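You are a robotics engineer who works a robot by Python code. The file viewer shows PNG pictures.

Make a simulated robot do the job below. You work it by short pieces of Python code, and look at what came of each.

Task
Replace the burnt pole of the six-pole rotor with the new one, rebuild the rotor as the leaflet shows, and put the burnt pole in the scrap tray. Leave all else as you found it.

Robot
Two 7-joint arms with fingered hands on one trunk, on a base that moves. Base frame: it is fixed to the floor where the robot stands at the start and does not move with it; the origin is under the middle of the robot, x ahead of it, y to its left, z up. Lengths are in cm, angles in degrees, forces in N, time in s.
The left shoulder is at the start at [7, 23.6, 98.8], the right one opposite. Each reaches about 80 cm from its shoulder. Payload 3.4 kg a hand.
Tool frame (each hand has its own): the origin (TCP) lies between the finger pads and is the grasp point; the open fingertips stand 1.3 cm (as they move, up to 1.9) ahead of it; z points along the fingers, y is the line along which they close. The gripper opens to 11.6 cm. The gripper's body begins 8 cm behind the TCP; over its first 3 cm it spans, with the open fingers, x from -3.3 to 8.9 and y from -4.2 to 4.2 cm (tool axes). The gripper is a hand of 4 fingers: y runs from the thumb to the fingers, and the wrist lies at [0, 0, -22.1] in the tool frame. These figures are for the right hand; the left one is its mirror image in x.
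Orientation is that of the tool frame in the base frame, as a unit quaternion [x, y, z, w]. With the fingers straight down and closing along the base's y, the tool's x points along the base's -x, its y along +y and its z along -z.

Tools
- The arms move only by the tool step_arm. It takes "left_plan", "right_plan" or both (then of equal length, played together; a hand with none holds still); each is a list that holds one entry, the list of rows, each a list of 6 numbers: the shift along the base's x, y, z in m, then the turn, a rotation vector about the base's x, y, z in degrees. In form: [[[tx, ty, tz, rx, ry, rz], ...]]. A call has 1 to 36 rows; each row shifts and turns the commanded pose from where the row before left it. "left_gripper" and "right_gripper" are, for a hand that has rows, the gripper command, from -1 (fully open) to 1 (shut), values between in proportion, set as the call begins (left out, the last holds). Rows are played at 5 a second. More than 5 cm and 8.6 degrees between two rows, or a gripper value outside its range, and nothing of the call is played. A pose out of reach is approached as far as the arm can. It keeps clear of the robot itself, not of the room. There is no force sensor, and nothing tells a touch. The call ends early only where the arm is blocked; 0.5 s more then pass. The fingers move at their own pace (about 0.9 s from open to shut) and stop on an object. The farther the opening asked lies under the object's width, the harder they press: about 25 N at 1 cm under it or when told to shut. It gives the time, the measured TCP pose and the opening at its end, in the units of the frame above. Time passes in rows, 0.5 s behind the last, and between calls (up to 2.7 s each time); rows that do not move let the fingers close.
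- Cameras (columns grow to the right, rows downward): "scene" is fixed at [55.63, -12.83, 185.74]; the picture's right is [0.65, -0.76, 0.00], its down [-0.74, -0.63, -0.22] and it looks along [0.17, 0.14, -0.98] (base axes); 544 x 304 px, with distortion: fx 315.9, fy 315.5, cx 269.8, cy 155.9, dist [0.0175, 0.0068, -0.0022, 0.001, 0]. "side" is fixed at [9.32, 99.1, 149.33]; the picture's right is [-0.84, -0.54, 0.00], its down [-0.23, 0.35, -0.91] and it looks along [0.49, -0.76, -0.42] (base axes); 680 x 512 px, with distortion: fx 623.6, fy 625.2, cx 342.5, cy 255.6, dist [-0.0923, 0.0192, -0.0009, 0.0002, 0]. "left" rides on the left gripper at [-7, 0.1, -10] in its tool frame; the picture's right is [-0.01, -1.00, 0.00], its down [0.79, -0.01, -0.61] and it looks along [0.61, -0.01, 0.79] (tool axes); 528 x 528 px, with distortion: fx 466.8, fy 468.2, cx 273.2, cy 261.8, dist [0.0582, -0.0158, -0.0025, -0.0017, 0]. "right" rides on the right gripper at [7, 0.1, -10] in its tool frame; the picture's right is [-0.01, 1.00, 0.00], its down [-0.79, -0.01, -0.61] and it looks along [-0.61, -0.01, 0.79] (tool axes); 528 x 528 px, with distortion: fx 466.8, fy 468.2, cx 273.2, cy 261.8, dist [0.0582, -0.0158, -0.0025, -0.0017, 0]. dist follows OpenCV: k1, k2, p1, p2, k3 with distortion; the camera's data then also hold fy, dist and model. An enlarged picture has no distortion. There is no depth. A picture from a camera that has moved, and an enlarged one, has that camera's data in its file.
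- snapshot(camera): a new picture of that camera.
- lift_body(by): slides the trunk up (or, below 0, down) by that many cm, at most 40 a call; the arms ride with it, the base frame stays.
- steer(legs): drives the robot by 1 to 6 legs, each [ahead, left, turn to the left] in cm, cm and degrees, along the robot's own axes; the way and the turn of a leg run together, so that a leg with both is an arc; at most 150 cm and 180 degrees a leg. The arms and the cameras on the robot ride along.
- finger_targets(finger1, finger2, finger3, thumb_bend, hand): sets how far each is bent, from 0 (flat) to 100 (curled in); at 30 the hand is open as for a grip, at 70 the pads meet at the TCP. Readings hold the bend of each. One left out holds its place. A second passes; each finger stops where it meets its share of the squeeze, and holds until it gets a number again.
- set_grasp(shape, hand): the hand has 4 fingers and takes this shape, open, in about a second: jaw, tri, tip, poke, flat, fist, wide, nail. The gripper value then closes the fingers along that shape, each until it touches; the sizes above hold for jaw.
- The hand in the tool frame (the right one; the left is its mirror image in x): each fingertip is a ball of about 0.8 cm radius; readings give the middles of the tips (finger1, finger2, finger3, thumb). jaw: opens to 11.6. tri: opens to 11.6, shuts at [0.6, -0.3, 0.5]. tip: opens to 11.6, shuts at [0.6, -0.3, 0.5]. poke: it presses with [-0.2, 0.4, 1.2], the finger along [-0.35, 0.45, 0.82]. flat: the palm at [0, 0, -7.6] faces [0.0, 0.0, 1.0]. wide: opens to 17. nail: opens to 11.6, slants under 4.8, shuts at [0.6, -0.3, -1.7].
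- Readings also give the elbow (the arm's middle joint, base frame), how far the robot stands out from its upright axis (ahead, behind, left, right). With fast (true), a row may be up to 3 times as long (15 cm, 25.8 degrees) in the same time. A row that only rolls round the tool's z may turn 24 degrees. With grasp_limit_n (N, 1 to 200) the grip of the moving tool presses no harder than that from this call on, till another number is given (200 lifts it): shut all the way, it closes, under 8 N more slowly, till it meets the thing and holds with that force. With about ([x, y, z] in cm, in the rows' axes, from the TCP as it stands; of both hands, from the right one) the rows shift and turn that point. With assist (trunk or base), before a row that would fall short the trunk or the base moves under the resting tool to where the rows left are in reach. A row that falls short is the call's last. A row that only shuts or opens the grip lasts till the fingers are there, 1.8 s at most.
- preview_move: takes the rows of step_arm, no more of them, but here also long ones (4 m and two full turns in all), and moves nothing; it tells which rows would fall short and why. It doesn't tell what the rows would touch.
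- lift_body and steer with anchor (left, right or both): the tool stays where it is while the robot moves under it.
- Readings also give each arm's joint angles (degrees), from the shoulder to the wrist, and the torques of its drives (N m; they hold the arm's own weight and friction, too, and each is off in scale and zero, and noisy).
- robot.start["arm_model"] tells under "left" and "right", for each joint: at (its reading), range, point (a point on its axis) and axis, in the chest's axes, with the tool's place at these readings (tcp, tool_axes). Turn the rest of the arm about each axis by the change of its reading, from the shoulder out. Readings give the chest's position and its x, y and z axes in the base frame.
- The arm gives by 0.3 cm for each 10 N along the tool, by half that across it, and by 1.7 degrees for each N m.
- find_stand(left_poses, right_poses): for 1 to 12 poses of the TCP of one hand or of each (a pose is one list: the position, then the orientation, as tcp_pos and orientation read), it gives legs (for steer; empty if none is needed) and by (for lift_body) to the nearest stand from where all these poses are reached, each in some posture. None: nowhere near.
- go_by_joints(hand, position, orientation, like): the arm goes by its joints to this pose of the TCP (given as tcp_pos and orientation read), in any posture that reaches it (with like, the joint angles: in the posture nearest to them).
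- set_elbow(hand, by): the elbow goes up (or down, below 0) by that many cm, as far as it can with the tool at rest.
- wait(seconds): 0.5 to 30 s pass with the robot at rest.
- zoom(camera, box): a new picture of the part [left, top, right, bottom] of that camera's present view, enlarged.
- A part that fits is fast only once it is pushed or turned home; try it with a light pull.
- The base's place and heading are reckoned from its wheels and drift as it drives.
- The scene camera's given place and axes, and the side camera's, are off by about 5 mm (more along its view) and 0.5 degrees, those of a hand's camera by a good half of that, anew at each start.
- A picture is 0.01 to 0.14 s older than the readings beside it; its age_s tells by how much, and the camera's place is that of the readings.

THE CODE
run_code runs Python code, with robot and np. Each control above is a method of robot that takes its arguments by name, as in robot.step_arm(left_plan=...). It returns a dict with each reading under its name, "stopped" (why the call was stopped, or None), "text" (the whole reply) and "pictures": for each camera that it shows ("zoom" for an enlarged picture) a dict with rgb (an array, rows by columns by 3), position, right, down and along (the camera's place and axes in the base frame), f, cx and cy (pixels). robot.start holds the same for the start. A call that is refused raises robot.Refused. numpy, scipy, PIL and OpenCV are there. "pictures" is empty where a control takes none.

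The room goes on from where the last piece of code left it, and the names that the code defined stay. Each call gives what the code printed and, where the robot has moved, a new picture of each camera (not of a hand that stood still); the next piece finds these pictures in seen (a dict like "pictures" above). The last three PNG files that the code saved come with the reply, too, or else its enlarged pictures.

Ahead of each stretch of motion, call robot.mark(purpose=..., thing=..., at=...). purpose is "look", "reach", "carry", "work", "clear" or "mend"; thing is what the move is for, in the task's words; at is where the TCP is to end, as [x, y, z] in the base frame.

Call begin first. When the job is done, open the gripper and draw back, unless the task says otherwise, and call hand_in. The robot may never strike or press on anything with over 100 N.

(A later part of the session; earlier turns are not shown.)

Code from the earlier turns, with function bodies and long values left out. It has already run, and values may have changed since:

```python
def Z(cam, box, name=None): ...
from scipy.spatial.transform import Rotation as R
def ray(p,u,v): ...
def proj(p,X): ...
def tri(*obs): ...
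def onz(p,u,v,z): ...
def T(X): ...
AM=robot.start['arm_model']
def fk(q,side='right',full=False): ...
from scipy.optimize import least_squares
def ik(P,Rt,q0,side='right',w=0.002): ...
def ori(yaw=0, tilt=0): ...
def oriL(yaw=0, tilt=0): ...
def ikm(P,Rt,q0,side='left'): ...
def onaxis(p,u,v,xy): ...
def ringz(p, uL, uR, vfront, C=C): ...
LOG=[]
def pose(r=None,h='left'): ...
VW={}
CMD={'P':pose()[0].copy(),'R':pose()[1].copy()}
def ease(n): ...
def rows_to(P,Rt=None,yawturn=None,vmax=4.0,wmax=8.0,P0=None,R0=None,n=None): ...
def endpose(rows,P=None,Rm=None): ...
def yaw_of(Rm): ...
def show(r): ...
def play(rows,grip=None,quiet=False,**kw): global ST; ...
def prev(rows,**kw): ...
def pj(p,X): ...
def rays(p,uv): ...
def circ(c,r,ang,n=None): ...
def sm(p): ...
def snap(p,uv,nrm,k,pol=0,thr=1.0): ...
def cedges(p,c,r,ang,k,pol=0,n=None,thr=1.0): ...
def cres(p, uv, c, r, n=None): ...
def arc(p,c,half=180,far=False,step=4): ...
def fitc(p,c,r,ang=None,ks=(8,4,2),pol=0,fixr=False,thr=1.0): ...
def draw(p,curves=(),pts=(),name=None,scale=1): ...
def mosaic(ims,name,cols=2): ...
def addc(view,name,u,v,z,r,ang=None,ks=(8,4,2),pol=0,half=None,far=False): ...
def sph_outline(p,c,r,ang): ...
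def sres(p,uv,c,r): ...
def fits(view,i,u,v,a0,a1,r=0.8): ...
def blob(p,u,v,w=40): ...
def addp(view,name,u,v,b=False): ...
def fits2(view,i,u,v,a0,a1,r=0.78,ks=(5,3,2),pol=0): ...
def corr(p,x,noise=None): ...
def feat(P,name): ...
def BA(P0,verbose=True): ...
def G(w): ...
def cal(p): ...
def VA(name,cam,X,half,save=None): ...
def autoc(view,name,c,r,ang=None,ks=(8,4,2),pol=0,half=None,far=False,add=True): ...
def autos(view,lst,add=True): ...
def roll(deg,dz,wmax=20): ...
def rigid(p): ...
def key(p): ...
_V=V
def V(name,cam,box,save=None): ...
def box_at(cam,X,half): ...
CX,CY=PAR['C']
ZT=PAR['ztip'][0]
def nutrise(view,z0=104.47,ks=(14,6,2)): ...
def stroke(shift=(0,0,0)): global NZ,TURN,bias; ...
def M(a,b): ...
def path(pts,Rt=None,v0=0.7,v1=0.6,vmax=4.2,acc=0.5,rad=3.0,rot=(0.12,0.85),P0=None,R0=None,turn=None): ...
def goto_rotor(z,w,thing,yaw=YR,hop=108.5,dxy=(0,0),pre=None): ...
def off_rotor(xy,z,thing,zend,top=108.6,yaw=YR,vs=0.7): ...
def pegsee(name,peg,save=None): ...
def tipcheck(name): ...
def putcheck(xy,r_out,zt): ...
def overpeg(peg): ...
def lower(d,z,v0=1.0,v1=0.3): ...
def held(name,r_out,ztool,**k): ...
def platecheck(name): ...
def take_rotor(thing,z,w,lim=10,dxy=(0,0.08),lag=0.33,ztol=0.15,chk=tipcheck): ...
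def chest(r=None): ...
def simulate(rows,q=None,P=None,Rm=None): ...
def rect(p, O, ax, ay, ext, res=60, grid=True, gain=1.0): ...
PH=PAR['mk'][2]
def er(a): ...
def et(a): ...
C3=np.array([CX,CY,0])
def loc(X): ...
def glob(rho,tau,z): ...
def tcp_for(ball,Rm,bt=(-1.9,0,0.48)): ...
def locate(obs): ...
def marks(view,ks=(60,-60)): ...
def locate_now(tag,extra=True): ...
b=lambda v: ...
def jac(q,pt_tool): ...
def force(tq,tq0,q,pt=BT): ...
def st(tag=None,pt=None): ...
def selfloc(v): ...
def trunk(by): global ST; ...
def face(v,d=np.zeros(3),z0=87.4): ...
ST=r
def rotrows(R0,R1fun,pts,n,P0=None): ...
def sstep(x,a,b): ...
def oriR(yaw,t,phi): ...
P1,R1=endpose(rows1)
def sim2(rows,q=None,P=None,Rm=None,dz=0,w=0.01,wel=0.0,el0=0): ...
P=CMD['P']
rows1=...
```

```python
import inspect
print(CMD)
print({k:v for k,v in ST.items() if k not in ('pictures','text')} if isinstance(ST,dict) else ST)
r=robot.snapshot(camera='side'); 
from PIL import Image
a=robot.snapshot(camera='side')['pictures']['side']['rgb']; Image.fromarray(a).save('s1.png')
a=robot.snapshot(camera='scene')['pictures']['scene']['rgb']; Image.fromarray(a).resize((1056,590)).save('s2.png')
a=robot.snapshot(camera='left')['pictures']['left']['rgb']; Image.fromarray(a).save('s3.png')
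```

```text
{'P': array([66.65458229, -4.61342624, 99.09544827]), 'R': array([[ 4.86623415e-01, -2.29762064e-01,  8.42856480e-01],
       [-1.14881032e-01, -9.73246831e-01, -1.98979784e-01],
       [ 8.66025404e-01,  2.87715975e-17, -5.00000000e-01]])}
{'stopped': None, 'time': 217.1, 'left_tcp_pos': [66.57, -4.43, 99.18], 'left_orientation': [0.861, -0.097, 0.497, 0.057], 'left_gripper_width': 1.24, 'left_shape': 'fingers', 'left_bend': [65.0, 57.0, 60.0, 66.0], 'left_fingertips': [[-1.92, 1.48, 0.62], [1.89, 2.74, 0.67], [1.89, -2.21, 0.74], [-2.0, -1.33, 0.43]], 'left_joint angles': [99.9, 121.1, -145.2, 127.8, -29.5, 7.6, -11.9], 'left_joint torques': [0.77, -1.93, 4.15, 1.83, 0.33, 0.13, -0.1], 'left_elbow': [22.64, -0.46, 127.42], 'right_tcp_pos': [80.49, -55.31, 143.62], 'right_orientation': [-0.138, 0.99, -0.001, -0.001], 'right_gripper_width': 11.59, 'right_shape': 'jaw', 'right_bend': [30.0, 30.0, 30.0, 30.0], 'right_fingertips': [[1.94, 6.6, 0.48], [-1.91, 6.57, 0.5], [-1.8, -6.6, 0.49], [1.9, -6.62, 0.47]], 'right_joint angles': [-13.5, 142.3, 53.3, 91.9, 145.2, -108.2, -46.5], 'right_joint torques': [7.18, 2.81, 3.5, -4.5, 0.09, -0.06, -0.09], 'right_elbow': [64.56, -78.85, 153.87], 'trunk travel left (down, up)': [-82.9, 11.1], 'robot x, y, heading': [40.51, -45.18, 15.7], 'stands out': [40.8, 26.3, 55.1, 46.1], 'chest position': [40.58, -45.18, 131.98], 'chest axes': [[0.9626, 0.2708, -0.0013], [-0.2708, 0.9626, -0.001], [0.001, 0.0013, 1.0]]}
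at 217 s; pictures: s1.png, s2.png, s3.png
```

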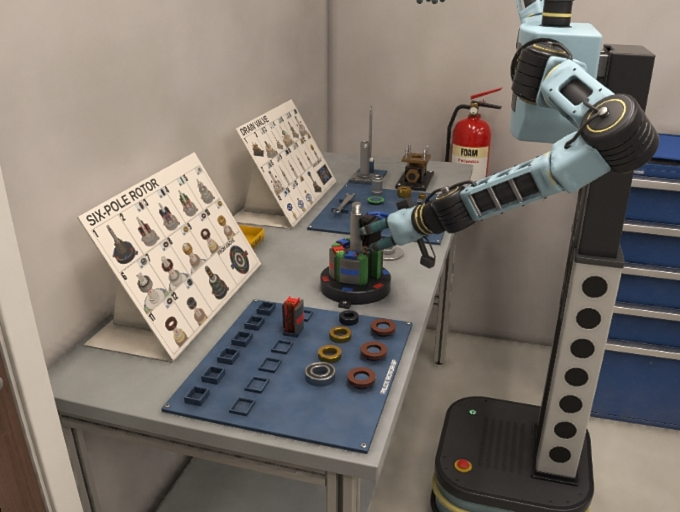

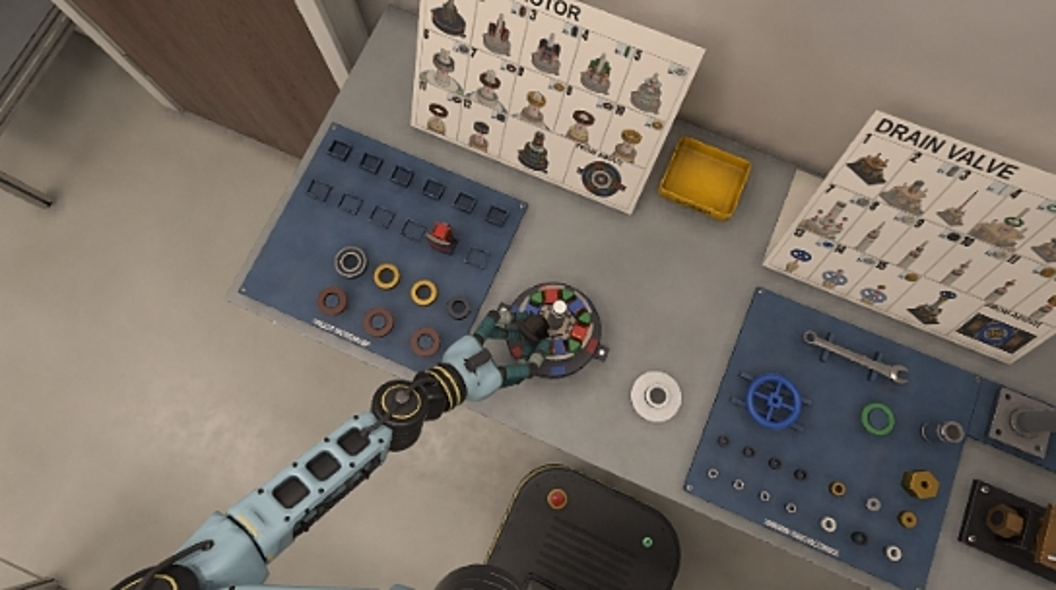

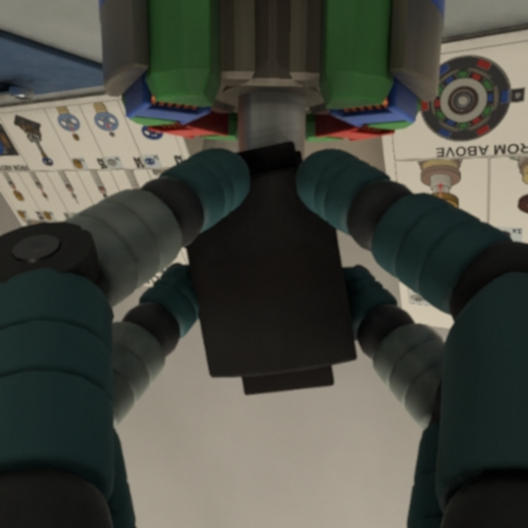

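```python
print(np.array(AM['left']['range']))
cp,cR=chest();q=np.array(ST['left_joint angles']);pts=[cp+cR@x for x in fk(q,'left',True)[2]];print(np.round(pts,1))
P=CMD['P']
for tilt in (25,45):
    rows1=path([P+[-0.8,0.8,1.5],[66,2,105],[71,2,110.5],[85,-3,110],[104,-9,105]],Rt=oriL(9,tilt),vmax=3.0,acc=0.3)
    print(len(rows1));prev(rows1)
    for o in sim2(rows1,wel=0.05,el0=pts[3][2]-cp[2])[::2]: print(o)
```

```text
[[ -66.  170.]
 [ -23.  147.]
 [-147.  147.]
 [   2.  144.]
 [-164.  164.]
 [-115.  115.]
 [-172.  172.]]
[[ 4.250e+01 -2.700e+01  1.320e+02]
 [ 4.070e+01 -2.060e+01  1.320e+02]
 [ 3.480e+01 -1.500e+01  1.312e+02]
 [ 2.240e+01 -5.000e-01  1.274e+02]
 [ 3.000e+01  1.200e+00  1.209e+02]
 [ 4.760e+01 -1.000e-01  1.102e+02]
 [ 5.230e+01 -1.200e+00  1.075e+02]]
22
left hand would fall short: row 17, 18, 19, 20, 21, 22 (row 17: joint 1, 2 at its end (1 is at the shoulder); short by 1.5 cm and 1.0 degrees; another posture of the arm reaches the last pose; with assist the robot looks for a place from which the rows are in reach)
left fingertips at the last pose, as now bent (base frame): [[102.7, -10.7, 103.8], [106.3, -11.3, 105.3], [105.5, -6.5, 105.3], [102.1, -7.9, 103.9]]
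(array([66.3, -4.2, 99.7]), array([  98.,  121., -143.,  128.,  -30.,    8.,  -11.]), 0.0, array([ 22.,  -0., 128.]), np.float64(25.9))
(array([ 66. ,  -2.4, 101.6]), array([  93.,  122., -135.,  128.,  -32.,   12.,   -5.]), 0.01, array([ 22.,  -1., 129.]), np.float64(27.2))
(array([ 66.3,   1.1, 104.6]), array([  89.,  123., -123.,  127.,  -41.,   18.,   10.]), 0.02, array([ 22.,  -1., 130.]), np.float64(29.1))
(array([ 69.9,   2. , 109.1]), array([  88.,  119., -109.,  129.,  -74.,   23.,   56.]), 0.04, array([ 23.,   1., 131.]), np.float64(28.7))
(array([ 75.4,   0.4, 110.3]), array([ 101.,  106., -114.,  129., -103.,   34.,   95.]), 0.02, array([ 29.,   4., 130.]), np.float64(25.7))
(array([ 81. ,  -1.6, 110.1]), array([ 104.,   87., -114.,  122., -111.,   43.,  118.]), 0.01, array([ 37.,   7., 132.]), np.float64(23.4))
(array([ 86.6,  -3.5, 109.5]), array([  91.,   70.,  -99.,  110., -110.,   53.,  126.]), 0.01, array([ 46.,   6., 132.]), np.float64(23.3))
(array([ 92.2,  -5.3, 108.1]), array([  81.,   53.,  -86.,   94., -111.,   63.,  126.]), 0.01, array([ 53.,   4., 129.]), np.float64(23.5))
(array([ 97.6,  -7. , 106.7]), array([  79.,   38.,  -83.,   74., -112.,   67.,  122.]), 0.01, array([ 59.,  -0., 128.]), np.float64(22.7))
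(array([101.3,  -8.2, 105.7]), array([  79.,   28.,  -82.,   60., -111.,   65.,  118.]), 0.01, array([ 62.,  -4., 127.]), np.float64(22.1))
(array([103.4,  -8.8, 105.2]), array([  79.,   21.,  -81.,   49., -111.,   64.,  114.]), 0.01, array([ 64.,  -7., 127.]), np.float64(22.1))
22
every row is in reach
left fingertips at the last pose, as now bent (base frame): [[103.2, -10.6, 103.3], [106.1, -11.3, 106.0], [105.4, -6.5, 106.0], [102.6, -7.9, 103.4]]
(array([66.3, -4.2, 99.7]), array([  98.,  121., -143.,  128.,  -30.,    8.,  -11.]), 0.0, array([ 22.,  -0., 128.]), np.float64(25.9))
(array([ 66. ,  -2.4, 101.6]), array([  93.,  122., -135.,  128.,  -32.,   12.,   -5.]), 0.01, array([ 22.,  -1., 129.]), np.float64(27.2))
(array([ 66.3,   1.1, 104.6]), array([  91.,  124., -124.,  126.,  -40.,   18.,    8.]), 0.02, array([ 21.,  -1., 130.]), np.float64(29.1))
(array([ 69.9,   2. , 109.1]), array([  87.,  119., -111.,  129.,  -65.,   18.,   45.]), 0.05, array([ 23.,   1., 132.]), np.float64(28.6))
(array([ 75.4,   0.4, 110.3]), array([ 101.,  109., -118.,  130., -106.,   25.,   94.]), 0.04, array([ 28.,   3., 129.]), np.float64(25.0))
(array([ 81. ,  -1.6, 110.1]), array([ 109.,   93., -125.,  127., -129.,   31.,  127.]), 0.02, array([ 35.,   6., 131.]), np.float64(21.5))
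(array([ 86.6,  -3.5, 109.5]), array([  97.,   76., -113.,  119., -135.,   38.,  145.]), 0.01, array([ 43.,   7., 132.]), np.float64(19.6))
(array([ 92.2,  -5.3, 108.1]), array([  84.,   62.,  -99.,  107., -135.,   45.,  147.]), 0.0, array([ 49.,   5., 130.]), np.float64(19.1))
(array([ 97.6,  -7. , 106.7]), array([  79.,   49.,  -92.,   93., -134.,   48.,  145.]), 0.0, array([ 55.,   3., 128.]), np.float64(19.3))
(array([101.3,  -8.2, 105.7]), array([  78.,   40.,  -92.,   82., -132.,   46.,  143.]), 0.0, array([ 58.,   0., 127.]), np.float64(19.1))
(array([103.4,  -8.8, 105.2]), array([  79.,   35.,  -93.,   75., -131.,   44.,  141.]), 0.0, array([ 60.,  -1., 127.]), np.float64(19.2))
at 217 s; pictures: scene, side
```

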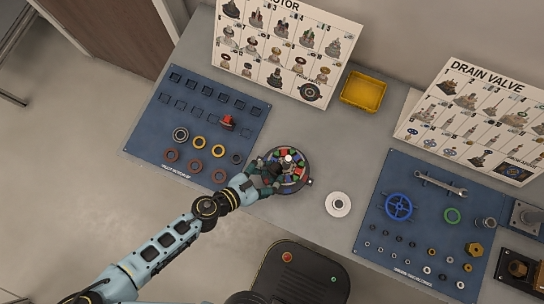

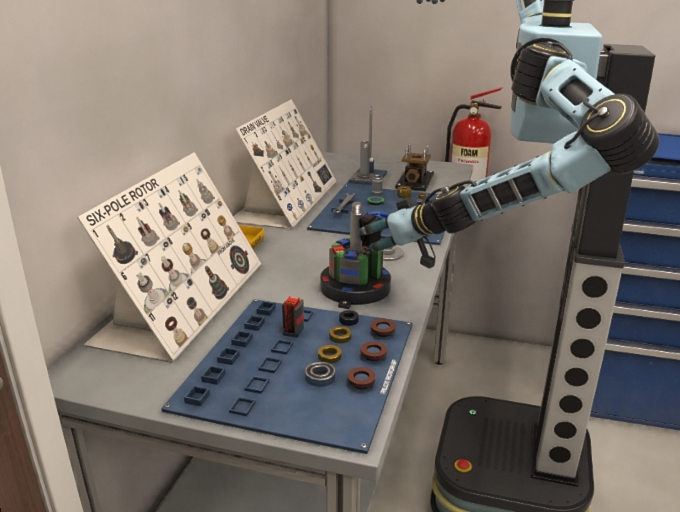

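```python
def shaftd(X):
    X=np.atleast_2d(X);z=np.clip(X[:,2],88,ZT);return np.sqrt((X[:,0]-CX)**2+(X[:,1]-CY)**2+(X[:,2]-z)**2)
def clear(rows,P=None,Rm=None):
    P=CMD['P'].copy() if P is None else P;Rm=CMD['R'].copy() if Rm is None else Rm;o=[]
    for w in rows:
        P,Rm=endpose([w],P,Rm)
        cam=[P+Rm@np.array([-8,y,-10.5]) for y in(-2.5,0,2.5)]
        body=[P+Rm@np.array([0,0,z]) for z in np.linspace(-8,-22,6)]
        fing=[P+Rm@np.array([x,y,z]) for x in(-1.9,1.9) for y,z in((2.7,.6),(-2.2,.6),(5,-4),(-5,-4))]
        o.append([shaftd(cam).min(),shaftd(body).min(),shaftd(fing).min()])
    return np.array(o)
def q7probe(rows):
    out=[]
    for sg in (1,-1):
        Pe,Re=endpose(rows);ax=Re[:,2]*sg
        n=36-len(rows);step=340/n
        r=robot.preview_move(left_plan=[[[float(x) for x in w] for w in rows]+[[0,0,0]+[float(x) for x in ax*step]]*n])
        out.append((sg,step,r['text'].split('\n')[0][:230]))
    return out
P=CMD['P']
rows1=path([P+[-0.8,0.8,1.5],[66.5,3,102.5],[76,4,106],[88,0.5,108],[100,-5.5,105.5]],Rt=oriL(12,48),vmax=3.2,acc=0.3,rot=(0.15,0.95))
print(len(rows1));prev(rows1);print(clear(rows1).round(1).T)
for o in sim2(rows1,wel=0.05,el0=-4.6)[::2]: print(o)
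for o in q7probe(rows1): print(o)
# end pose at several trunk heights
for tz in (120.5,123,125):
  for tilt in (45,50):
    Rm=oriR(14,tilt,-180);Pt=tcp_for([108.35,-9.2,87.9],Rm,(1.9,0.25,0.7))
    o=sim2([[0]*6]*3,q=[79,25,-92,50,-131,44,-39],P=Pt,Rm=Rm,dz=tz-132,wel=0.05,el0=-6)[-1];print(tz,tilt,o)
```

```text
20
every row is in reach
left fingertips at the last pose, as now bent (base frame): [[99.4, -7.1, 103.8], [102.2, -7.8, 106.6], [101.2, -3.0, 106.6], [98.6, -4.4, 103.9]]
[[19.1 19.5 19.8 20.2 20.5 19.  16.5 14.  11.2  8.3  5.9  5.   5.8  7.8
   9.8 11.3 12.4 13.3 14.1 14.6]
 [12.9 13.4 13.9 14.6 15.4 14.7 13.4 12.5 11.7 11.3 11.8 12.9 14.1 15.1
  16.3 17.3 18.2 18.8 19.3 19.6]
 [ 5.1  5.2  5.3  5.7  6.7  6.7  6.8  6.   5.4  6.2  8.4 11.1 14.  16.8
  19.  20.2 21.3 22.1 22.7 23.2]]
(array([66.4, -4.2, 99.7]), array([  98.,  121., -143.,  128.,  -30.,    8.,  -11.]), 0.0, array([ 22.,  -0., 128.]), np.float64(25.9))
(array([ 66.1,  -2.2, 100.9]), array([  95.,  122., -137.,  127.,  -32.,   12.,   -6.]), 0.01, array([ 22.,  -1., 129.]), np.float64(27.0))
(array([ 66.7,   1.8, 102.3]), array([  96.,  121., -131.,  121.,  -34.,   18.,    0.]), 0.01, array([ 23.,  -0., 129.]), np.float64(28.3))
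(array([ 71.9,   3.6, 104.5]), array([  89.,  110., -120.,  120.,  -43.,   11.,   22.]), 0.04, array([ 27.,   3., 131.]), np.float64(25.4))
(array([ 77.7,   3.5, 106.3]), array([  86.,   99., -112.,  118., -104.,   11.,   93.]), 0.18, array([ 32.,   5., 131.]), np.float64(22.0))
(array([ 83.5,   1.8, 107.2]), array([  90.,   86., -111.,  116., -135.,   22.,  133.]), 0.02, array([ 38.,   7., 131.]), np.float64(18.7))
(array([ 89.3,  -0.2, 107.7]), array([  83.,   73., -101.,  109., -138.,   34.,  144.]), 0.0, array([ 44.,   7., 130.]), np.float64(17.4))
(array([ 94.4,  -2.7, 106.7]), array([  78.,   59.,  -94.,  100., -140.,   42.,  149.]), 0.0, array([ 50.,   5., 128.]), np.float64(17.4))
(array([ 97.6,  -4.3, 106. ]), array([  77.,   51.,  -92.,   92., -140.,   45.,  150.]), 0.0, array([ 54.,   3., 127.]), np.float64(17.8))
(array([ 99.4,  -5.2, 105.6]), array([  77.,   46.,  -92.,   87., -139.,   45.,  150.]), 0.0, array([ 56.,   2., 127.]), np.float64(17.9))
(1, 21.25, 'left hand would fall short: row 29, 30, 31, 32, 33, 34, 35, 36 (row 29: joint 3, 7 at its end (1 is at the shoulder); short by 0.2 cm and 7.0 degrees; another posture of the arm reaches the last pose; with assist the robot looks f')
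(-1, 21.25, "left hand would fall short: row 34, 35, 36 (row 34: the arm would meet the robot's body; short by 0.0 cm and 17.0 degrees; another posture of the arm reaches the last pose; with assist the robot looks for a place from which the ro")
120.5 45 (array([109.2,  -9.2,  89.7]), array([  76.,   15.,  -96.,   42., -124.,   37.,  -44.]), 0.0, array([ 65., -10., 114.]), np.float64(8.1))
120.5 50 (array([109.1,  -9.3,  89.8]), array([  76.,   18.,  -99.,   49., -135.,   34.,  -31.]), 0.0, array([ 64.,  -8., 114.]), np.float64(7.0))
123 45 (array([109.2,  -9.2,  89.7]), array([  75.,   11.,  -99.,   36., -121.,   33.,  -45.]), 0.0, array([ 65., -11., 115.]), np.float64(9.6))
123 50 (array([109.1,  -9.3,  89.8]), array([  75.,   15., -104.,   43., -134.,   30.,  -28.]), 0.0, array([ 65.,  -9., 115.]), np.float64(8.6))
125 45 (array([109.2,  -9.2,  89.7]), array([  72.,    8.,  -99.,   29., -119.,   29.,  -48.]), 0.01, array([ 66., -13., 116.]), np.float64(10.8))
125 50 (array([109.1,  -9.3,  89.8]), array([  74.,   12., -107.,   38., -132.,   26.,  -28.]), 0.0, array([ 65., -11., 117.]), np.float64(9.6))
at 217 s; pictures: scene, side
```

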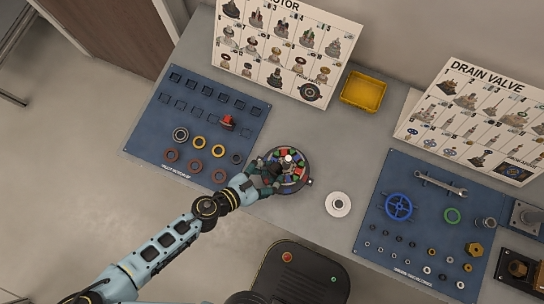

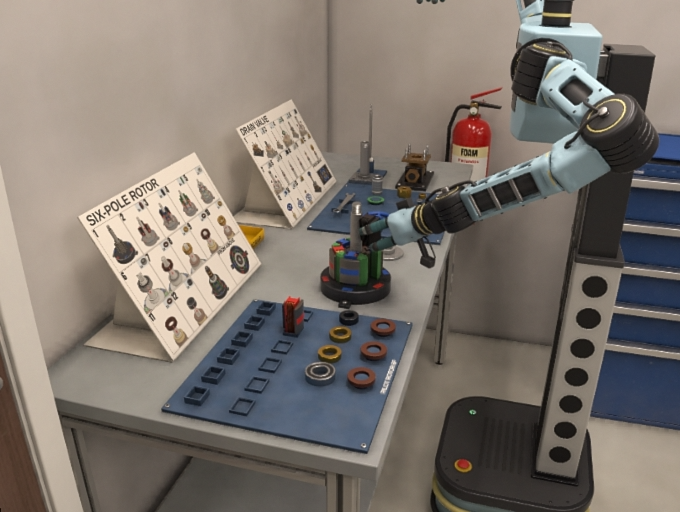

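```python
from scipy.interpolate import PchipInterpolator
def withrot(rows,fun,R0=None):
    # replace the turns of rows by fun(u), u = share of the way
    R0=CMD['R'] if R0 is None else R0
    d=np.array([w[:3] for w in rows]);s=np.cumsum(np.linalg.norm(d,axis=1));u=s/s[-1]
    Rs=[R0]+[fun(k) for k in u]
    return [list(np.r_[d[i],R.from_matrix(Rs[i+1]@Rs[i].T).as_rotvec(degrees=True)]) for i in range(len(rows))]
P=CMD['P']
base=path([P+[-0.8,0.8,1.5],[66.5,3.5,102],[77,4.5,104.5],[89,1.5,106.5],[100,-5.5,105.5]],vmax=3.0,acc=0.3)
for tm in (34,40):
    ft=PchipInterpolator([0,0.06,0.42,0.7,1],[60,60,tm,tm,45]);fy=PchipInterpolator([0,0.1,0.7,1],[-13.29,-13.29,10,14])
    rows1=withrot(base,lambda u:oriL(float(fy(u)),float(ft(u))))
    print(len(rows1),max(np.linalg.norm(w[3:]) for w in rows1));prev(rows1);print(clear(rows1).round(1).min(0))
    for o in sim2(rows1,wel=0.05,el0=-4.6)[::2]: print(o)
    for o in q7probe(rows1): print(o)
```

```text
20 7.419941643391971
every row is in reach
left fingertips at the last pose, as now bent (base frame): [[99.4, -7.2, 103.8], [102.3, -7.7, 106.5], [101.1, -2.9, 106.5], [98.5, -4.5, 103.9]]
[ 7.1 12.2  5.1]
(array([66.4, -4.2, 99.7]), array([  98.,  121., -143.,  128.,  -30.,    8.,  -11.]), 0.0, array([ 22.,  -0., 128.]), np.float64(25.9))
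(array([ 66.1,  -2. , 100.9]), array([  95.,  122., -137.,  126.,  -32.,   12.,   -6.]), 0.01, array([ 22.,  -1., 129.]), np.float64(27.1))
(array([ 66.8,   2.4, 101.9]), array([  84.,  116., -120.,  122.,  -45.,   15.,   17.]), 0.04, array([ 24.,   1., 132.]), np.float64(27.7))
(array([ 72.2,   4. , 103.3]), array([  89.,  104., -112.,  120.,  -96.,   31.,   81.]), 0.03, array([ 30.,   5., 131.]), np.float64(24.1))
(array([ 77.9,   4.2, 104.6]), array([  94.,   89., -110.,  114., -105.,   42.,  104.]), 0.01, array([ 36.,   7., 131.]), np.float64(21.9))
(array([ 83.6,   2.8, 105.6]), array([  88.,   77., -102.,  108., -112.,   46.,  120.]), 0.0, array([ 42.,   7., 131.]), np.float64(20.6))
(array([ 89.3,   1.1, 106.3]), array([  81.,   65.,  -91.,   99., -116.,   52.,  127.]), 0.0, array([ 48.,   6., 130.]), np.float64(21.1))
(array([ 94.3,  -1.9, 106. ]), array([  77.,   54.,  -87.,   92., -124.,   54.,  135.]), 0.0, array([ 52.,   4., 128.]), np.float64(20.2))
(array([ 97.6,  -4. , 105.7]), array([  76.,   48.,  -87.,   87., -131.,   51.,  141.]), 0.0, array([ 55.,   2., 127.]), np.float64(19.2))
(array([ 99.4,  -5.1, 105.6]), array([  76.,   44.,  -89.,   85., -135.,   49.,  145.]), 0.0, array([ 56.,   1., 127.]), np.float64(18.8))
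(1, 21.25, 'every row is in reach')
(-1, 21.25, 'left hand would fall short: row 24, 25, 26, 27, 28, 29, 30, 31, 32, 33 (row 24: joint 5, 7 at its end (1 is at the shoulder); short by 0.1 cm and 20.0 degrees; another posture of the arm reaches the last pose; with assist the robo')
20 5.988330696237693
every row is in reach
left fingertips at the last pose, as now bent (base frame): [[99.4, -7.2, 103.8], [102.3, -7.7, 106.5], [101.1, -2.9, 106.5], [98.5, -4.5, 103.9]]
[ 6.  11.9  5.1]
(array([66.4, -4.2, 99.7]), array([  98.,  121., -143.,  128.,  -30.,    8.,  -11.]), 0.0, array([ 22.,  -0., 128.]), np.float64(25.9))
(array([ 66.1,  -2. , 100.9]), array([  95.,  122., -137.,  126.,  -32.,   13.,   -6.]), 0.01, array([ 22.,  -1., 129.]), np.float64(27.1))
(array([ 66.8,   2.4, 101.9]), array([  87.,  117., -123.,  122.,  -42.,   16.,   12.]), 0.03, array([ 24.,   1., 131.]), np.float64(27.9))
(array([ 72.2,   4. , 103.3]), array([  86.,  105., -112.,  120.,  -93.,   24.,   77.]), 0.05, array([ 29.,   4., 131.]), np.float64(24.3))
(array([ 77.9,   4.2, 104.6]), array([  93.,   92., -112.,  116., -109.,   34.,  105.]), 0.01, array([ 35.,   6., 131.]), np.float64(21.5))
(array([ 83.6,   2.8, 105.6]), array([  89.,   80., -106.,  111., -120.,   39.,  126.]), 0.01, array([ 41.,   7., 131.]), np.float64(19.4))
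(array([ 89.3,   1.1, 106.3]), array([  81.,   68.,  -95.,  103., -123.,   46.,  134.]), 0.0, array([ 46.,   6., 130.]), np.float64(19.4))
(array([ 94.3,  -1.9, 106. ]), array([  77.,   56.,  -89.,   95., -129.,   49.,  140.]), 0.0, array([ 51.,   4., 128.]), np.float64(19.2))
(array([ 97.6,  -4. , 105.7]), array([  76.,   49.,  -89.,   89., -133.,   50.,  144.]), 0.0, array([ 55.,   3., 127.]), np.float64(18.8))
(array([ 99.4,  -5.1, 105.6]), array([  77.,   44.,  -90.,   85., -135.,   49.,  146.]), 0.0, array([ 56.,   2., 127.]), np.float64(18.7))
(1, 21.25, 'every row is in reach')
(-1, 21.25, 'left hand would fall short: row 24, 25, 26, 27, 28, 29, 30, 31, 32, 33, 34 (row 24: joint 5, 7 at its end (1 is at the shoulder); short by 0.1 cm and 20.0 degrees; another posture of the arm reaches the last pose; with assist the ')
at 217 s; pictures: scene, side
```

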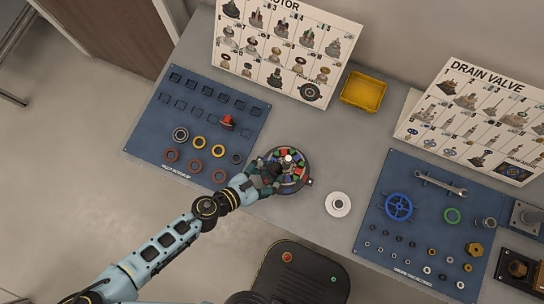

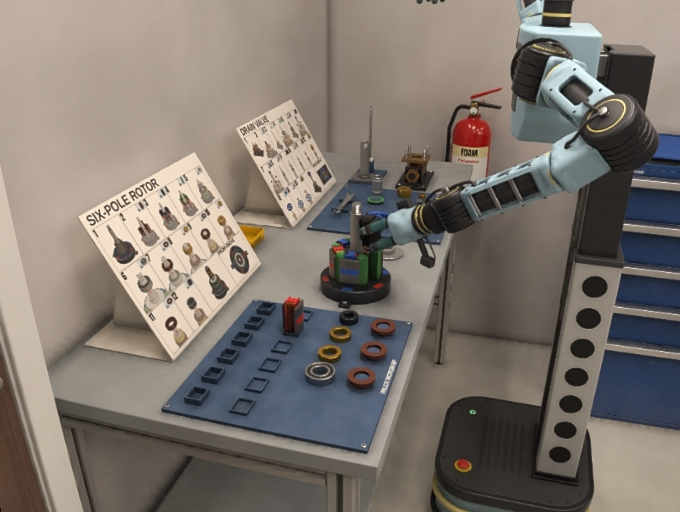

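```python
for i,(c,r) in enumerate(LOG):
    if i%3==0 or i>len(LOG)-14:
        z=c['R'][:,2];x=c['R'][:,0]
        print(i,c['P'].round(1),'yaw',round(np.degrees(np.arctan2(-c['R'][0,1]*-1*-1,-c['R'][1,1]*1))*-1),'tilt',round(np.degrees(np.arccos(-z[2]))),np.round(r['left_joint angles']),np.round(r['left_elbow']),round(r['chest position'][2]))
```

```text
code103:4: RuntimeWarning: invalid value encountered in arccos
  print(i,c['P'].round(1),'yaw',round(np.degrees(np.arctan2(-c['R'][0,1]*-1*-1,-c['R'][1,1]*1))*-1),'tilt',round(np.degrees(np.arccos(-z[2]))),np.round(r['left_joint angles']),np.round(r['left_elbow']),round(r['chest position'][2]))
Traceback (most recent call last):
  File "code103", line 4, in <module>
    print(i,c['P'].round(1),'yaw',round(np.degrees(np.arctan2(-c['R'][0,1]*-1*-1,-c['R'][1,1]*1))*-1),'tilt',round(np.degrees(np.arccos(-z[2]))),np.round(r['left_joint angles']),np.round(r['left_elbow']),round(r['chest position'][2]))
                                                                                                             ~~~~~^^^^^^^^^^^^^^^^^^^^^^^^^^^^^^
ValueError: cannot convert float NaN to integer
at 217 s; pictures: none, as the robot has not moved
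```

```python
for i,(c,r) in enumerate(LOG):
    if i%3==0 or i>len(LOG)-14:
        z=c['R'][:,2];y=-c['R'][:,1]
        print(i,c['P'].round(1),'yaw',round(np.degrees(np.arctan2(-y[0],y[1]))),'tilt',round(np.degrees(np.arccos(np.clip(-z[2],-1,1)))),np.round(r['left_joint angles']),np.round(r['left_elbow']),round(r['chest position'][2]))
```

```text
0 [ 71.9  -6.5 112.5] yaw 100 tilt 0 [ 128.   68. -107.  113.  -70.  101. -141.] [ 44.   6. 128.] 121
3 [ 72.   -5.9 104.4] yaw 76 tilt 0 [ 118.   72. -110.  118.  -79.   92. -164.] [ 44.   6. 125.] 121
6 [ 72.   -5.9 104.6] yaw 76 tilt 0 [ 120.   72. -111.  118.  -79.   92. -165.] [ 44.   6. 125.] 121
9 [ 72.1  -5.7 105.1] yaw 44 tilt 0 [ 131.   70. -123.  118.  -76.   89.  162.] [ 44.   6. 127.] 120
12 [ 72.1  -5.8 104.7] yaw 76 tilt 0 [ 122.   71. -112.  118.  -78.   92. -165.] [ 44.   6. 125.] 120
15 [ 72.1  -6.  103.2] yaw 16 tilt 0 [ 117.   72. -110.  118.  -80.   92.  136.] [ 44.   6. 125.] 121
18 [57.1  8.4 90.6] yaw 16 tilt 0 [ 110.  112. -119.  120. -102.   84.  102.] [ 27.   3. 117.] 121
21 [ 72.1  -5.9 102.1] yaw 16 tilt 0 [ 107.   72. -102.  118.  -84.   92.  136.] [ 44.   7. 123.] 121
24 [ 72.1  -6.  100.9] yaw 16 tilt 0 [ 96.  73. -92. 119. -86.  93. 137.] [ 44.   7. 122.] 121
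27 [54.9 16.4 91. ] yaw 16 tilt 0 [  96.  109. -107.  104.  -95.   80.   86.] [ 28.   3. 119.] 120
30 [ 72.2  -5.9 100.2] yaw 16 tilt 0 [ 99.  73. -96. 119. -86.  91. 136.] [ 44.   7. 122.] 121
33 [72.4 -5.8 99.3] yaw 16 tilt 0 [ 84.  73. -82. 119. -91.  92. 136.] [ 44.   7. 120.] 121
36 [52.6 24.6 91.2] yaw 16 tilt 0 [ 79. 103. -94.  82. -86.  76.  70.] [ 31.   5. 121.] 120
39 [72.3 -5.8 98.2] yaw 16 tilt 0 [ 78.  73. -77. 119. -92.  93. 136.] [ 44.   6. 119.] 120
42 [72.2 -5.9 96.9] yaw 16 tilt 0 [ 67.  72. -67. 119. -96.  94. 136.] [ 44.   6. 117.] 121
45 [ 74.8 -25.6  87. ] yaw -10 tilt 0 [  76.   39.  -96.  116. -106.   82.  143.] [ 58.  -0. 114.] 120
48 [66.6 -4.7 96.9] yaw -13 tilt 30 [ 80. 114. -91. 143. -96.  51.  91.] [ 26.   2. 121.] 120
51 [64.3 -4.2 96.2] yaw -13 tilt 24 [ 78. 114. -90. 143. -96.  55.  90.] [ 26.   2. 123.] 121
54 [64.8 -4.2 93.6] yaw -13 tilt 24 [  77.  111.  -95.  141. -102.   52.   93.] [ 27.   3. 122.] 121
55 [65.5 -4.5 92.8] yaw -13 tilt 60 [  97.  132. -133.  136.  -64.   17.   24.] [ 19.  -5. 117.] 121
56 [67.  -4.8 92.2] yaw -13 tilt 60 [  96.  126. -134.  135.  -65.   12.   28.] [ 21.  -2. 117.] 121
57 [67.1 -4.3 92.2] yaw -13 tilt 60 [  96.  126. -134.  134.  -64.   13.   27.] [ 21.  -2. 117.] 121
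58 [67.1 -4.3 93.1] yaw -13 tilt 60 [  94.  126. -130.  135.  -65.   13.   29.] [ 21.  -2. 118.] 121
59 [65.9 -4.6 92.2] yaw -13 tilt 60 [  97.  129. -134.  135.  -63.   14.   24.] [ 20.  -3. 117.] 121
60 [67.  -4.8 92.1] yaw -13 tilt 60 [  95.  126. -133.  135.  -64.   12.   26.] [ 21.  -2. 117.] 121
61 [65.9 -4.5 91. ] yaw -13 tilt 60 [ 102.  130. -141.  132.  -62.   15.   19.] [ 20.  -3. 116.] 122
62 [67.9 -5.  90.9] yaw -13 tilt 60 [  99.  123. -140.  132.  -63.   10.   24.] [ 22.  -1. 118.] 122
63 [65.8 -4.5 90.5] yaw -13 tilt 60 [ 104.  127. -147.  128.  -50.   12.    5.] [ 21.  -3. 118.] 124
64 [67.  -4.8 90.4] yaw -13 tilt 60 [ 101.  122. -146.  128.  -36.    8.   -6.] [ 23.  -1. 119.] 124
65 [67.  -4.8 94.9] yaw -13 tilt 60 [ 100.  120. -146.  128.  -30.    7.  -10.] [ 23.  -0. 123.] 128
66 [67.  -4.8 94.9] yaw -13 tilt 60 [ 100.  121. -145.  128.  -31.    7.  -10.] [ 23.  -0. 123.] 128
67 [66.7 -4.6 94.9] yaw -13 tilt 60 [ 100.  121. -145.  128.  -31.    8.  -11.] [ 23.  -1. 123.] 128
at 217 s; pictures: none, as the robot has not moved
```

```python
for o in sim2(rows1)[1::3]: print(o)
def tool_of(q,dz=0):
    cp,cR=chest();p,r_=fk(np.array(q,float),'left')[:2];return cp+[0,0,dz]+cR@p,cR@r_
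Rend=oriR(14,45,-180);Pend=np.array([107.5,-9.2,101.5])
qe=sim2([[0]*6]*4,q=[76,25,-92,55,-125,40,-42],P=Pend,Rm=Rend,wel=0.05,el0=-4)[-1];print(qe)
qa=np.array([92,118,-130,122,-40,18,8.])
for u in np.linspace(0,1,11):
    q=qa+(qe[1]-qa)*u;p,r_=tool_of(q);up=r_@np.array([0.866,0,-0.5])
    print(round(u,1),p.round(1),'z',r_[:,2].round(2),'pole up',up.round(2),'cam',(p+r_@[-7,0,-10]).round(0))
```

```text
(array([ 66.1,  -3.3, 100.3]), array([  96.,  121., -139.,  128.,  -29.,   10.,  -10.]), 0.0, array([ 22.,  -0., 128.]), np.float64(26.5))
(array([ 66.8,   2.4, 101.9]), array([  81.,  115., -119.,  122.,  -31.,   14.,    3.]), 0.02, array([ 25.,   2., 132.]), np.float64(27.9))
(array([ 75. ,   4.3, 104. ]), array([  56.,   98.,  -80.,  118., -101.,   27.,   95.]), 0.03, array([ 33.,   6., 133.]), np.float64(22.8))
(array([ 83.6,   2.8, 105.6]), array([  61.,   80.,  -76.,  111., -121.,   43.,  123.]), 0.01, array([ 40.,   7., 129.]), np.float64(19.4))
(array([ 91.9,  -0.3, 106.2]), array([  66.,   61.,  -75.,   99., -129.,   53.,  132.]), 0.0, array([ 49.,   5., 126.]), np.float64(19.2))
(array([ 97.6,  -4. , 105.7]), array([  67.,   48.,  -76.,   89., -137.,   54.,  139.]), 0.0, array([ 54.,   2., 124.]), np.float64(18.0))
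(array([100. ,  -5.5, 105.5]), array([  67.,   42.,  -76.,   84., -140.,   53.,  141.]), 0.0, array([ 56.,   1., 124.]), np.float64(17.6))
(array([107.5,  -9.2, 101.5]), array([  81.,   20., -105.,   53., -124.,   36.,  -34.]), 0.0, array([ 64.,  -7., 127.]), np.float64(18.8))
0.0 [ 66.1   0.3 100.6] z [ 0.79 -0.23 -0.56] pole up [0.09 0.02 1.  ] cam [ 54.   3. 100.]
0.1 [68.1  2.1 98.6] z [ 0.72 -0.25 -0.65] pole up [ 0.09 -0.24  0.97] cam [ 57.   8. 100.]
0.2 [70.9  3.8 97.2] z [ 0.65 -0.24 -0.72] pole up [ 0.03 -0.48  0.88] cam [ 62.  11. 100.]
0.3 [74.5  5.1 96.2] z [ 0.59 -0.2  -0.78] pole up [-0.09 -0.66  0.75] cam [ 67.  13. 101.]
0.4 [78.8  5.9 95.8] z [ 0.55 -0.15 -0.82] pole up [-0.24 -0.77  0.59] cam [ 73.  14. 102.]
0.5 [83.6  5.8 95.8] z [ 0.53 -0.09 -0.84] pole up [-0.42 -0.81  0.42] cam [ 80.  14. 104.]
0.6 [88.8  4.7 96.2] z [ 0.54 -0.03 -0.84] pole up [-0.58 -0.77  0.25] cam [ 86.  11. 106.]
0.7 [94.1  2.6 97.1] z [ 0.56  0.03 -0.83] pole up [-0.72 -0.68  0.09] cam [ 92.   8. 108.]
0.8 [99.1 -0.5 98.3] z [ 0.59  0.09 -0.8 ] pole up [-0.83 -0.55 -0.05] cam [ 98.   3. 110.]
0.9 [103.7  -4.6  99.8] z [ 0.64  0.13 -0.76] pole up [-0.9  -0.4  -0.17] cam [102.  -3. 112.]
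1.0 [107.6  -9.5 101.6] z [ 0.69  0.16 -0.71] pole up [-0.94 -0.23 -0.26] cam [105. -10. 114.]
at 217 s; pictures: none, as the robot has not moved
```

```python
P=CMD['P']
base=path([P+[-0.8,0.8,1.5],[66.5,3.5,102],[77,4.5,104.5],[90,1.0,105.5],[108.5,-9.0,101.5]],vmax=1.85,acc=0.25)
ft=PchipInterpolator([0,0.05,0.36,0.62,1],[60,60,38,38,45]);fy=PchipInterpolator([0,0.08,0.65,1],[-13.29,-13.29,10,14])
def fphi(u):
    x=np.clip((u-0.2)/0.8,0,1);return 180*(0.75*x+0.25*(3*x*x-2*x**3))
rows1=withrot(base,lambda u:oriR(float(fy(u)),float(ft(u)),fphi(u)))
print(len(rows1),np.round([np.linalg.norm(w[3:]) for w in rows1],1));print(clear(rows1).round(1).min(0))
for o in sim2(rows1)[::3]: print(o)
try: prev(rows1)
except Exception as e: print(e)
# leaflet corners
sc=V('sc_now','scene',[180,0,460,160],'s1.png');si=V('si_now','side',[60,130,300,370],'s2.png')
print(sc.keys())
```

```text
33 [0.  0.  0.  0.8 2.1 2.9 3.5 4.6 6.3 6.2 6.1 6.  6.2 6.4 6.7 6.9 7.1 7.4
 7.6 7.8 8.  8.  7.9 7.8 7.6 7.4 7.2 7.  6.4 4.9 3.7 2.8 2.1]
[14.3 12.   5.1]
(array([66.4, -4.2, 99.7]), array([  98.,  121., -143.,  128.,  -29.,    8.,  -11.]), 0.0, array([ 23.,  -0., 128.]), np.float64(25.9))
(array([ 66.1,  -0.7, 101.2]), array([  92.,  120., -133.,  125.,  -29.,   14.,   -7.]), 0.0, array([ 23.,  -0., 130.]), np.float64(27.4))
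(array([ 68.4,   3.6, 102.4]), array([  66.,  110., -103.,  121.,  -38.,   12.,   17.]), 0.03, array([ 27.,   3., 134.]), np.float64(26.9))
(array([ 73.7,   4.2, 103.7]), array([ 42., 101., -69., 119., -92.,  22.,  68.]), 0.02, array([ 32.,   5., 135.]), np.float64(23.6))
(array([ 79. ,   3.9, 104.6]), array([  45.,   89.,  -63.,  114., -107.,   37.,   65.]), 0.0, array([ 36.,   7., 131.]), np.float64(21.3))
(array([ 84.2,   2.6, 105.1]), array([  50.,   77.,  -63.,  109., -118.,   47.,   54.]), 0.0, array([ 41.,   7., 127.]), np.float64(19.4))
(array([ 89.4,   1. , 105.3]), array([  57.,   65.,  -65.,  100., -124.,   53.,   35.]), 0.0, array([ 46.,   5., 125.]), np.float64(19.1))
(array([ 94.2,  -1.3, 104.6]), array([  62.,   54.,  -71.,   91., -128.,   55.,   15.]), 0.0, array([ 51.,   4., 124.]), np.float64(18.2))
(array([ 98.9,  -3.8, 103.6]), array([  67.,   43.,  -76.,   80., -132.,   53.,   -5.]), 0.0, array([ 56.,   1., 124.]), np.float64(17.4))
(array([103.6,  -6.3, 102.6]), array([  71.,   32.,  -82.,   67., -133.,   48.,  -24.]), 0.01, array([ 60.,  -3., 124.]), np.float64(17.0))
(array([107.2,  -8.3, 101.8]), array([  72.,   22.,  -85.,   53., -133.,   43.,  -39.]), 0.01, array([ 63.,  -6., 124.]), np.float64(17.2))
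every row is in reach
left fingertips at the last pose, as now bent (base frame): [[109.7, -7.1, 102.5], [106.9, -6.5, 99.8], [108.1, -11.3, 99.8], [110.3, -9.8, 102.7]]
dict_keys(['position', 'right', 'down', 'along', 'f', 'cx', 'cy', 'age_s', 'rgb', 'cam', 'tool', 'tips'])
at 217 s; pictures: scene, side, s1.png, s2.png
```

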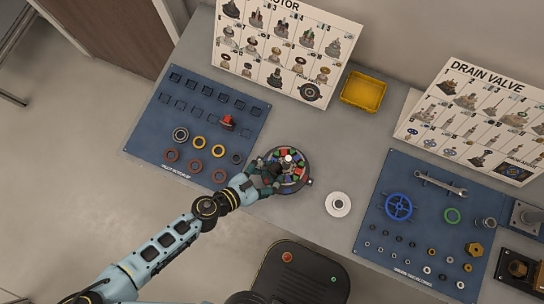

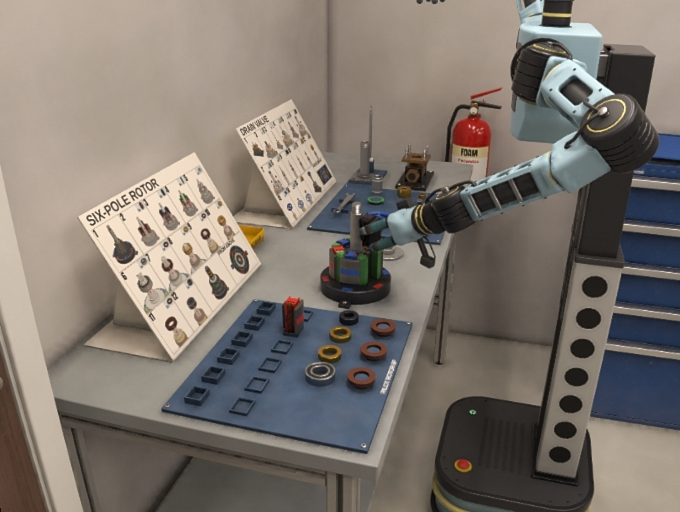

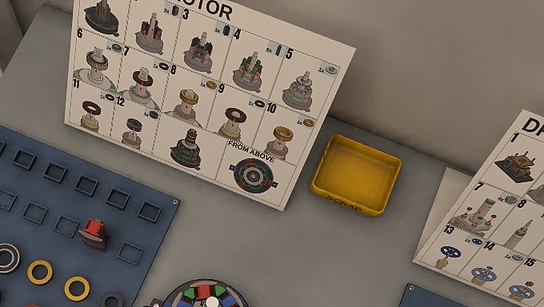

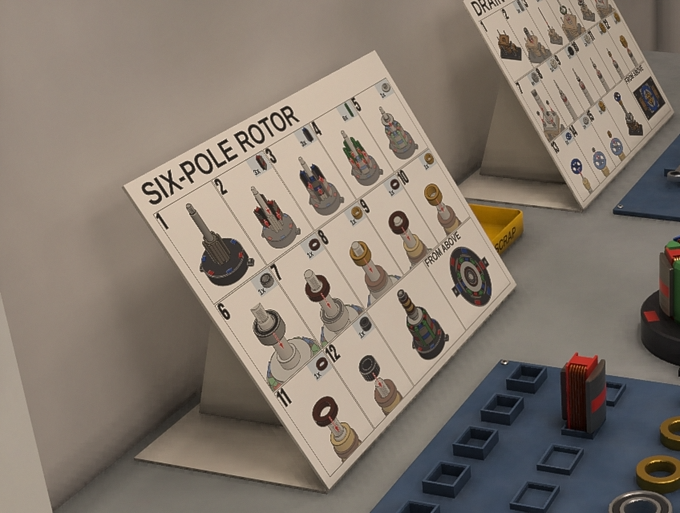

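```python
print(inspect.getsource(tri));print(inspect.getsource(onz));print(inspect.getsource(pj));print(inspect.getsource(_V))
try:
    TR=tri([(sc,(356,48)),(si,(375,51))]);BR=tri([(sc,(283,211)),(si,(517,287))]);BL=tri([(sc,(65,122)),(si,(330,490))])
except Exception as e:
    print(e);TR=tri(sc,(356,48),si,(375,51));BR=tri(sc,(283,211),si,(517,287));BL=tri(sc,(65,122),si,(330,490))
print(TR,BR,BL)
```

```text
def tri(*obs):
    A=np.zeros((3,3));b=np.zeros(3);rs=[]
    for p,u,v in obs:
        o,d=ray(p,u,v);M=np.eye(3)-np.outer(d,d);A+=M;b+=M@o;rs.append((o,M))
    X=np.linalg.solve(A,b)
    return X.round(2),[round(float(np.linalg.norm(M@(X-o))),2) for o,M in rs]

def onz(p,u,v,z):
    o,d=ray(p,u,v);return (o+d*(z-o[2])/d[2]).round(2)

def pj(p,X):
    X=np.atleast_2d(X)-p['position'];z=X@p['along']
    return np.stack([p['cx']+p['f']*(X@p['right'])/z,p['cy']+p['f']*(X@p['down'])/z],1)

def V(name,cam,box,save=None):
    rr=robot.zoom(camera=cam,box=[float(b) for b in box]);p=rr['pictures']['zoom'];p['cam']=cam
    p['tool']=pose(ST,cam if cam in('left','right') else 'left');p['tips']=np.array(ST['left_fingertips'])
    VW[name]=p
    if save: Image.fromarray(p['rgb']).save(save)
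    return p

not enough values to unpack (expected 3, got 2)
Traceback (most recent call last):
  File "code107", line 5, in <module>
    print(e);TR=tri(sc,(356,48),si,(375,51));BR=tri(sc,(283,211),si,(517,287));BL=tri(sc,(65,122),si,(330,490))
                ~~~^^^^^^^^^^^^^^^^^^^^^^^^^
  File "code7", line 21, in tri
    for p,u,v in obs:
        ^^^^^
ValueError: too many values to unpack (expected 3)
at 217 s; pictures: none, as the robot has not moved
```

```python
TR=tri((sc,356,48),(si,375,51));BR=tri((sc,283,211),(si,517,287));BL=tri((sc,65,122),(si,330,490))
print(TR,BR,BL)
TR,BR,BL=TR[0],BR[0],BL[0]
LP=np.array([BR+(BL-BR)*a+(TR-BR)*b for a in np.linspace(0,1,40) for b in np.linspace(0,1,40)])
def leafd(rows,P=None,Rm=None,op=5.0):
    P=CMD['P'].copy() if P is None else P;Rm=CMD['R'].copy() if Rm is None else Rm;o=[]
    for w in rows:
        P,Rm=endpose([w],P,Rm)
        cam=np.array([P+Rm@np.array([-8,y,-10.5]) for y in(-2.5,0,2.5)])
        body=np.array([P+Rm@np.array([0,0,z]) for z in np.linspace(-8,-22,6)])
        fing=np.array([P+Rm@np.array([x,y,z]) for x in(-1.9,1.9) for y,z in((2.7,.6),(-2.2,.6),(op,-4),(-op,-4))])
        pole=np.array([P+Rm@np.array([x,y,z]) for x,z in((5.5,0.5),(-1,4.5),(4,-2)) for y in(-1.4,1.4)])
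        o.append([np.linalg.norm(X[:,None]-LP[None],axis=2).min() for X in(cam,body,fing,pole)])
    return np.array(o)
print(leafd(rows1)[18:].round(1).T)
print(leafd([[0]*6],P=np.array([109.2,-9.2,89.7]),Rm=oriR(14,45,180),op=6).round(1))
```

```text
(array([111.16,   1.93, 111.53]), [0.17, 0.17]) (array([96.78, -2.3 , 85.5 ]), [0.28, 0.28]) (array([84.41, 37.72, 85.99]), [0.07, 0.07])
[[22.9 21.4 19.9 18.4 17.1 15.8 14.6 13.5 12.6 11.6 10.7 10.4 10.3 10.5
  10.6]
 [22.5 21.2 20.  18.8 17.6 16.3 15.2 14.2 13.4 12.7 12.3 12.1 12.1 12.1
  12.2]
 [13.5 12.2 11.   9.7  8.5  7.4  6.6  5.6  4.4  3.9  4.3  5.1  5.4  5.5
   5.6]
 [10.3  9.1  7.8  6.6  5.3  4.3  3.4  2.7  3.1  4.4  5.9  7.2  7.9  8.
   8.2]]
[[ 7.7 10.   4.6  9.3]]
at 217 s; pictures: none, as the robot has not moved
```

```python
P=CMD['P']
base=path([P+[-0.8,0.8,1.5],[66.5,3.5,102],[77,4.2,104.5],[93,-6.0,105.5],[108.7,-9.3,101.0]],vmax=1.85,acc=0.25,rad=[3,3,4,6,6])
rows1=withrot(base,lambda u:oriR(float(fy(u)),float(ft(u)),fphi(u)))
print(len(rows1),np.max([np.linalg.norm(w[3:]) for w in rows1]));print(clear(rows1).round(1).min(0),leafd(rows1).min(0).round(1))
o=sim2(rows1);print(o[-1],min(k[1][5] for k in o[5:]))
r=prev(rows1)
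if 'every row' in r['text'] and leafd(rows1).min()>4 and clear(rows1).min()>5:
    robot.mark(purpose='carry',thing='burnt pole',at=[109.2,-9.2,89.7])
    play(rows1)
    print(ST['left_bend'],ST['left_fingertips'],ST['left_elbow'])
    VA('b1','side',CMD['P'],14,'s1.png');VA('b2','scene',CMD['P'],14,'s2.png')
```

```text
33 7.982738521162942
[12.1 10.6  5.1] [10.6 12.2  5.6  5.4]
(array([108.7,  -9.3, 101. ]), array([  73.,   16.,  -87.,   45., -132.,   40.,  -45.]), 0.01, array([ 64.,  -9., 124.]), np.float64(17.4)) 10.0
every row is in reach
left fingertips at the last pose, as now bent (base frame): [[109.9, -7.4, 102.1], [107.1, -6.8, 99.3], [108.3, -11.6, 99.3], [110.5, -10.1, 102.3]]
t 224.4 stop None tcp [108.49  -9.34 101.16] err [-0.21 -0.04  0.16] roterr [-0.21 -0.04  0.33] yaw 194.3 w 1.19
  q [64.2, 17.0, -67.5, 49.4, -144.6, 45.8, -50.3] tq [15.11, -0.58, 3.1, 0.51, -0.22, -0.74, -0.11]
  tips [[-1.95, 1.06, 0.58], [1.91, 1.52, 0.51], [1.85, -1.56, 0.61], [-1.78, -1.59, 0.51]] [68.0, 65.0, 65.0, 65.0]
[68.0, 65.0, 65.0, 65.0] [[-1.95, 1.06, 0.58], [1.91, 1.52, 0.51], [1.85, -1.56, 0.61], [-1.78, -1.59, 0.51]] [63.13, -8.67, 121.24]
at 224 s; pictures: scene, left, side, s1.png, s2.png
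```

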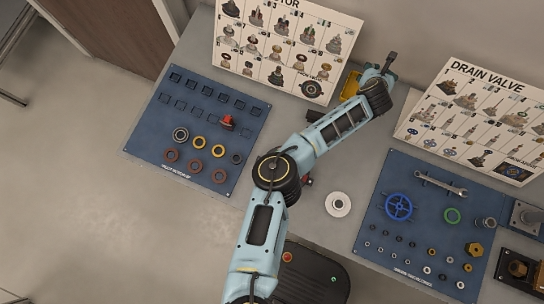

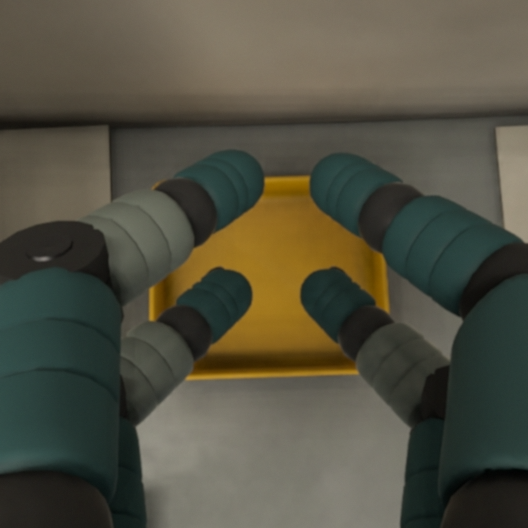

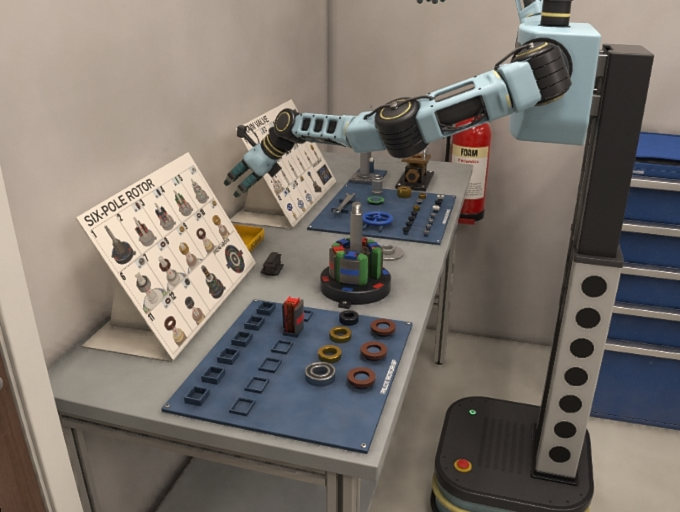

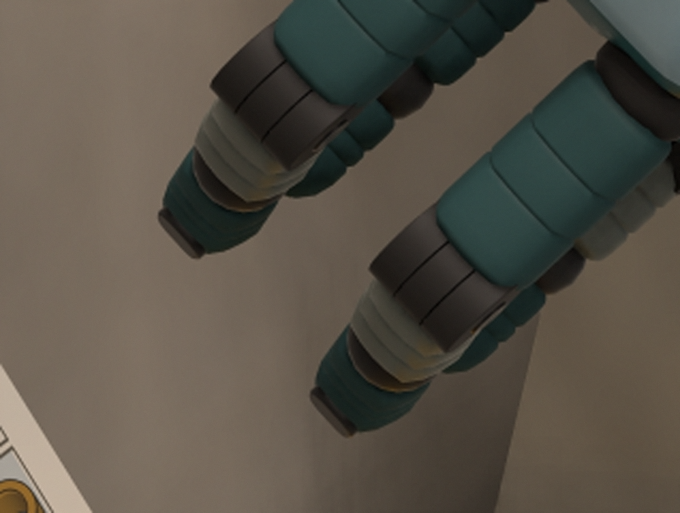

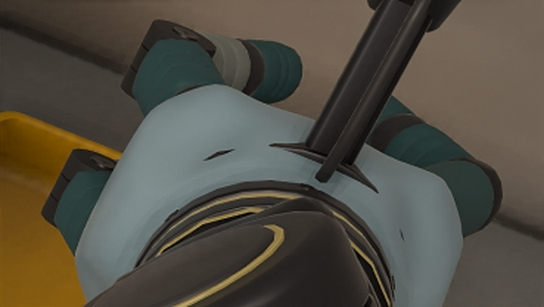

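```python
sc2=V('sc_drop','scene',[180,0,460,160]);si2=V('si_drop','side',[60,130,300,370])
d1=np.abs(sc2['rgb'].astype(int)-sc['rgb']).max(2);d2=np.abs(si2['rgb'].astype(int)-si['rgb']).max(2)
Image.fromarray(np.vstack([sc2['rgb'],np.dstack([sc['rgb'][...,0],sc2['rgb'][...,1],sc2['rgb'][...,2]])])).save('s1.png')
Image.fromarray(np.dstack([si['rgb'][...,0],si2['rgb'][...,1],si2['rgb'][...,2]])).save('s2.png')
a=V('si_p','side',[248,240,298,286]);b=V('sc_p','scene',[295,100,345,132])
im=Image.new('RGB',(680,513+310));im.paste(Image.fromarray(a['rgb']),(0,0));im.paste(Image.fromarray(b['rgb']),(0,513));im.save('s3.png')
print(a['rgb'].shape,b['rgb'].shape)
```

```text
(513, 680, 3) (307, 544, 3)
at 224 s; pictures: s1.png, s2.png, s3.png
```

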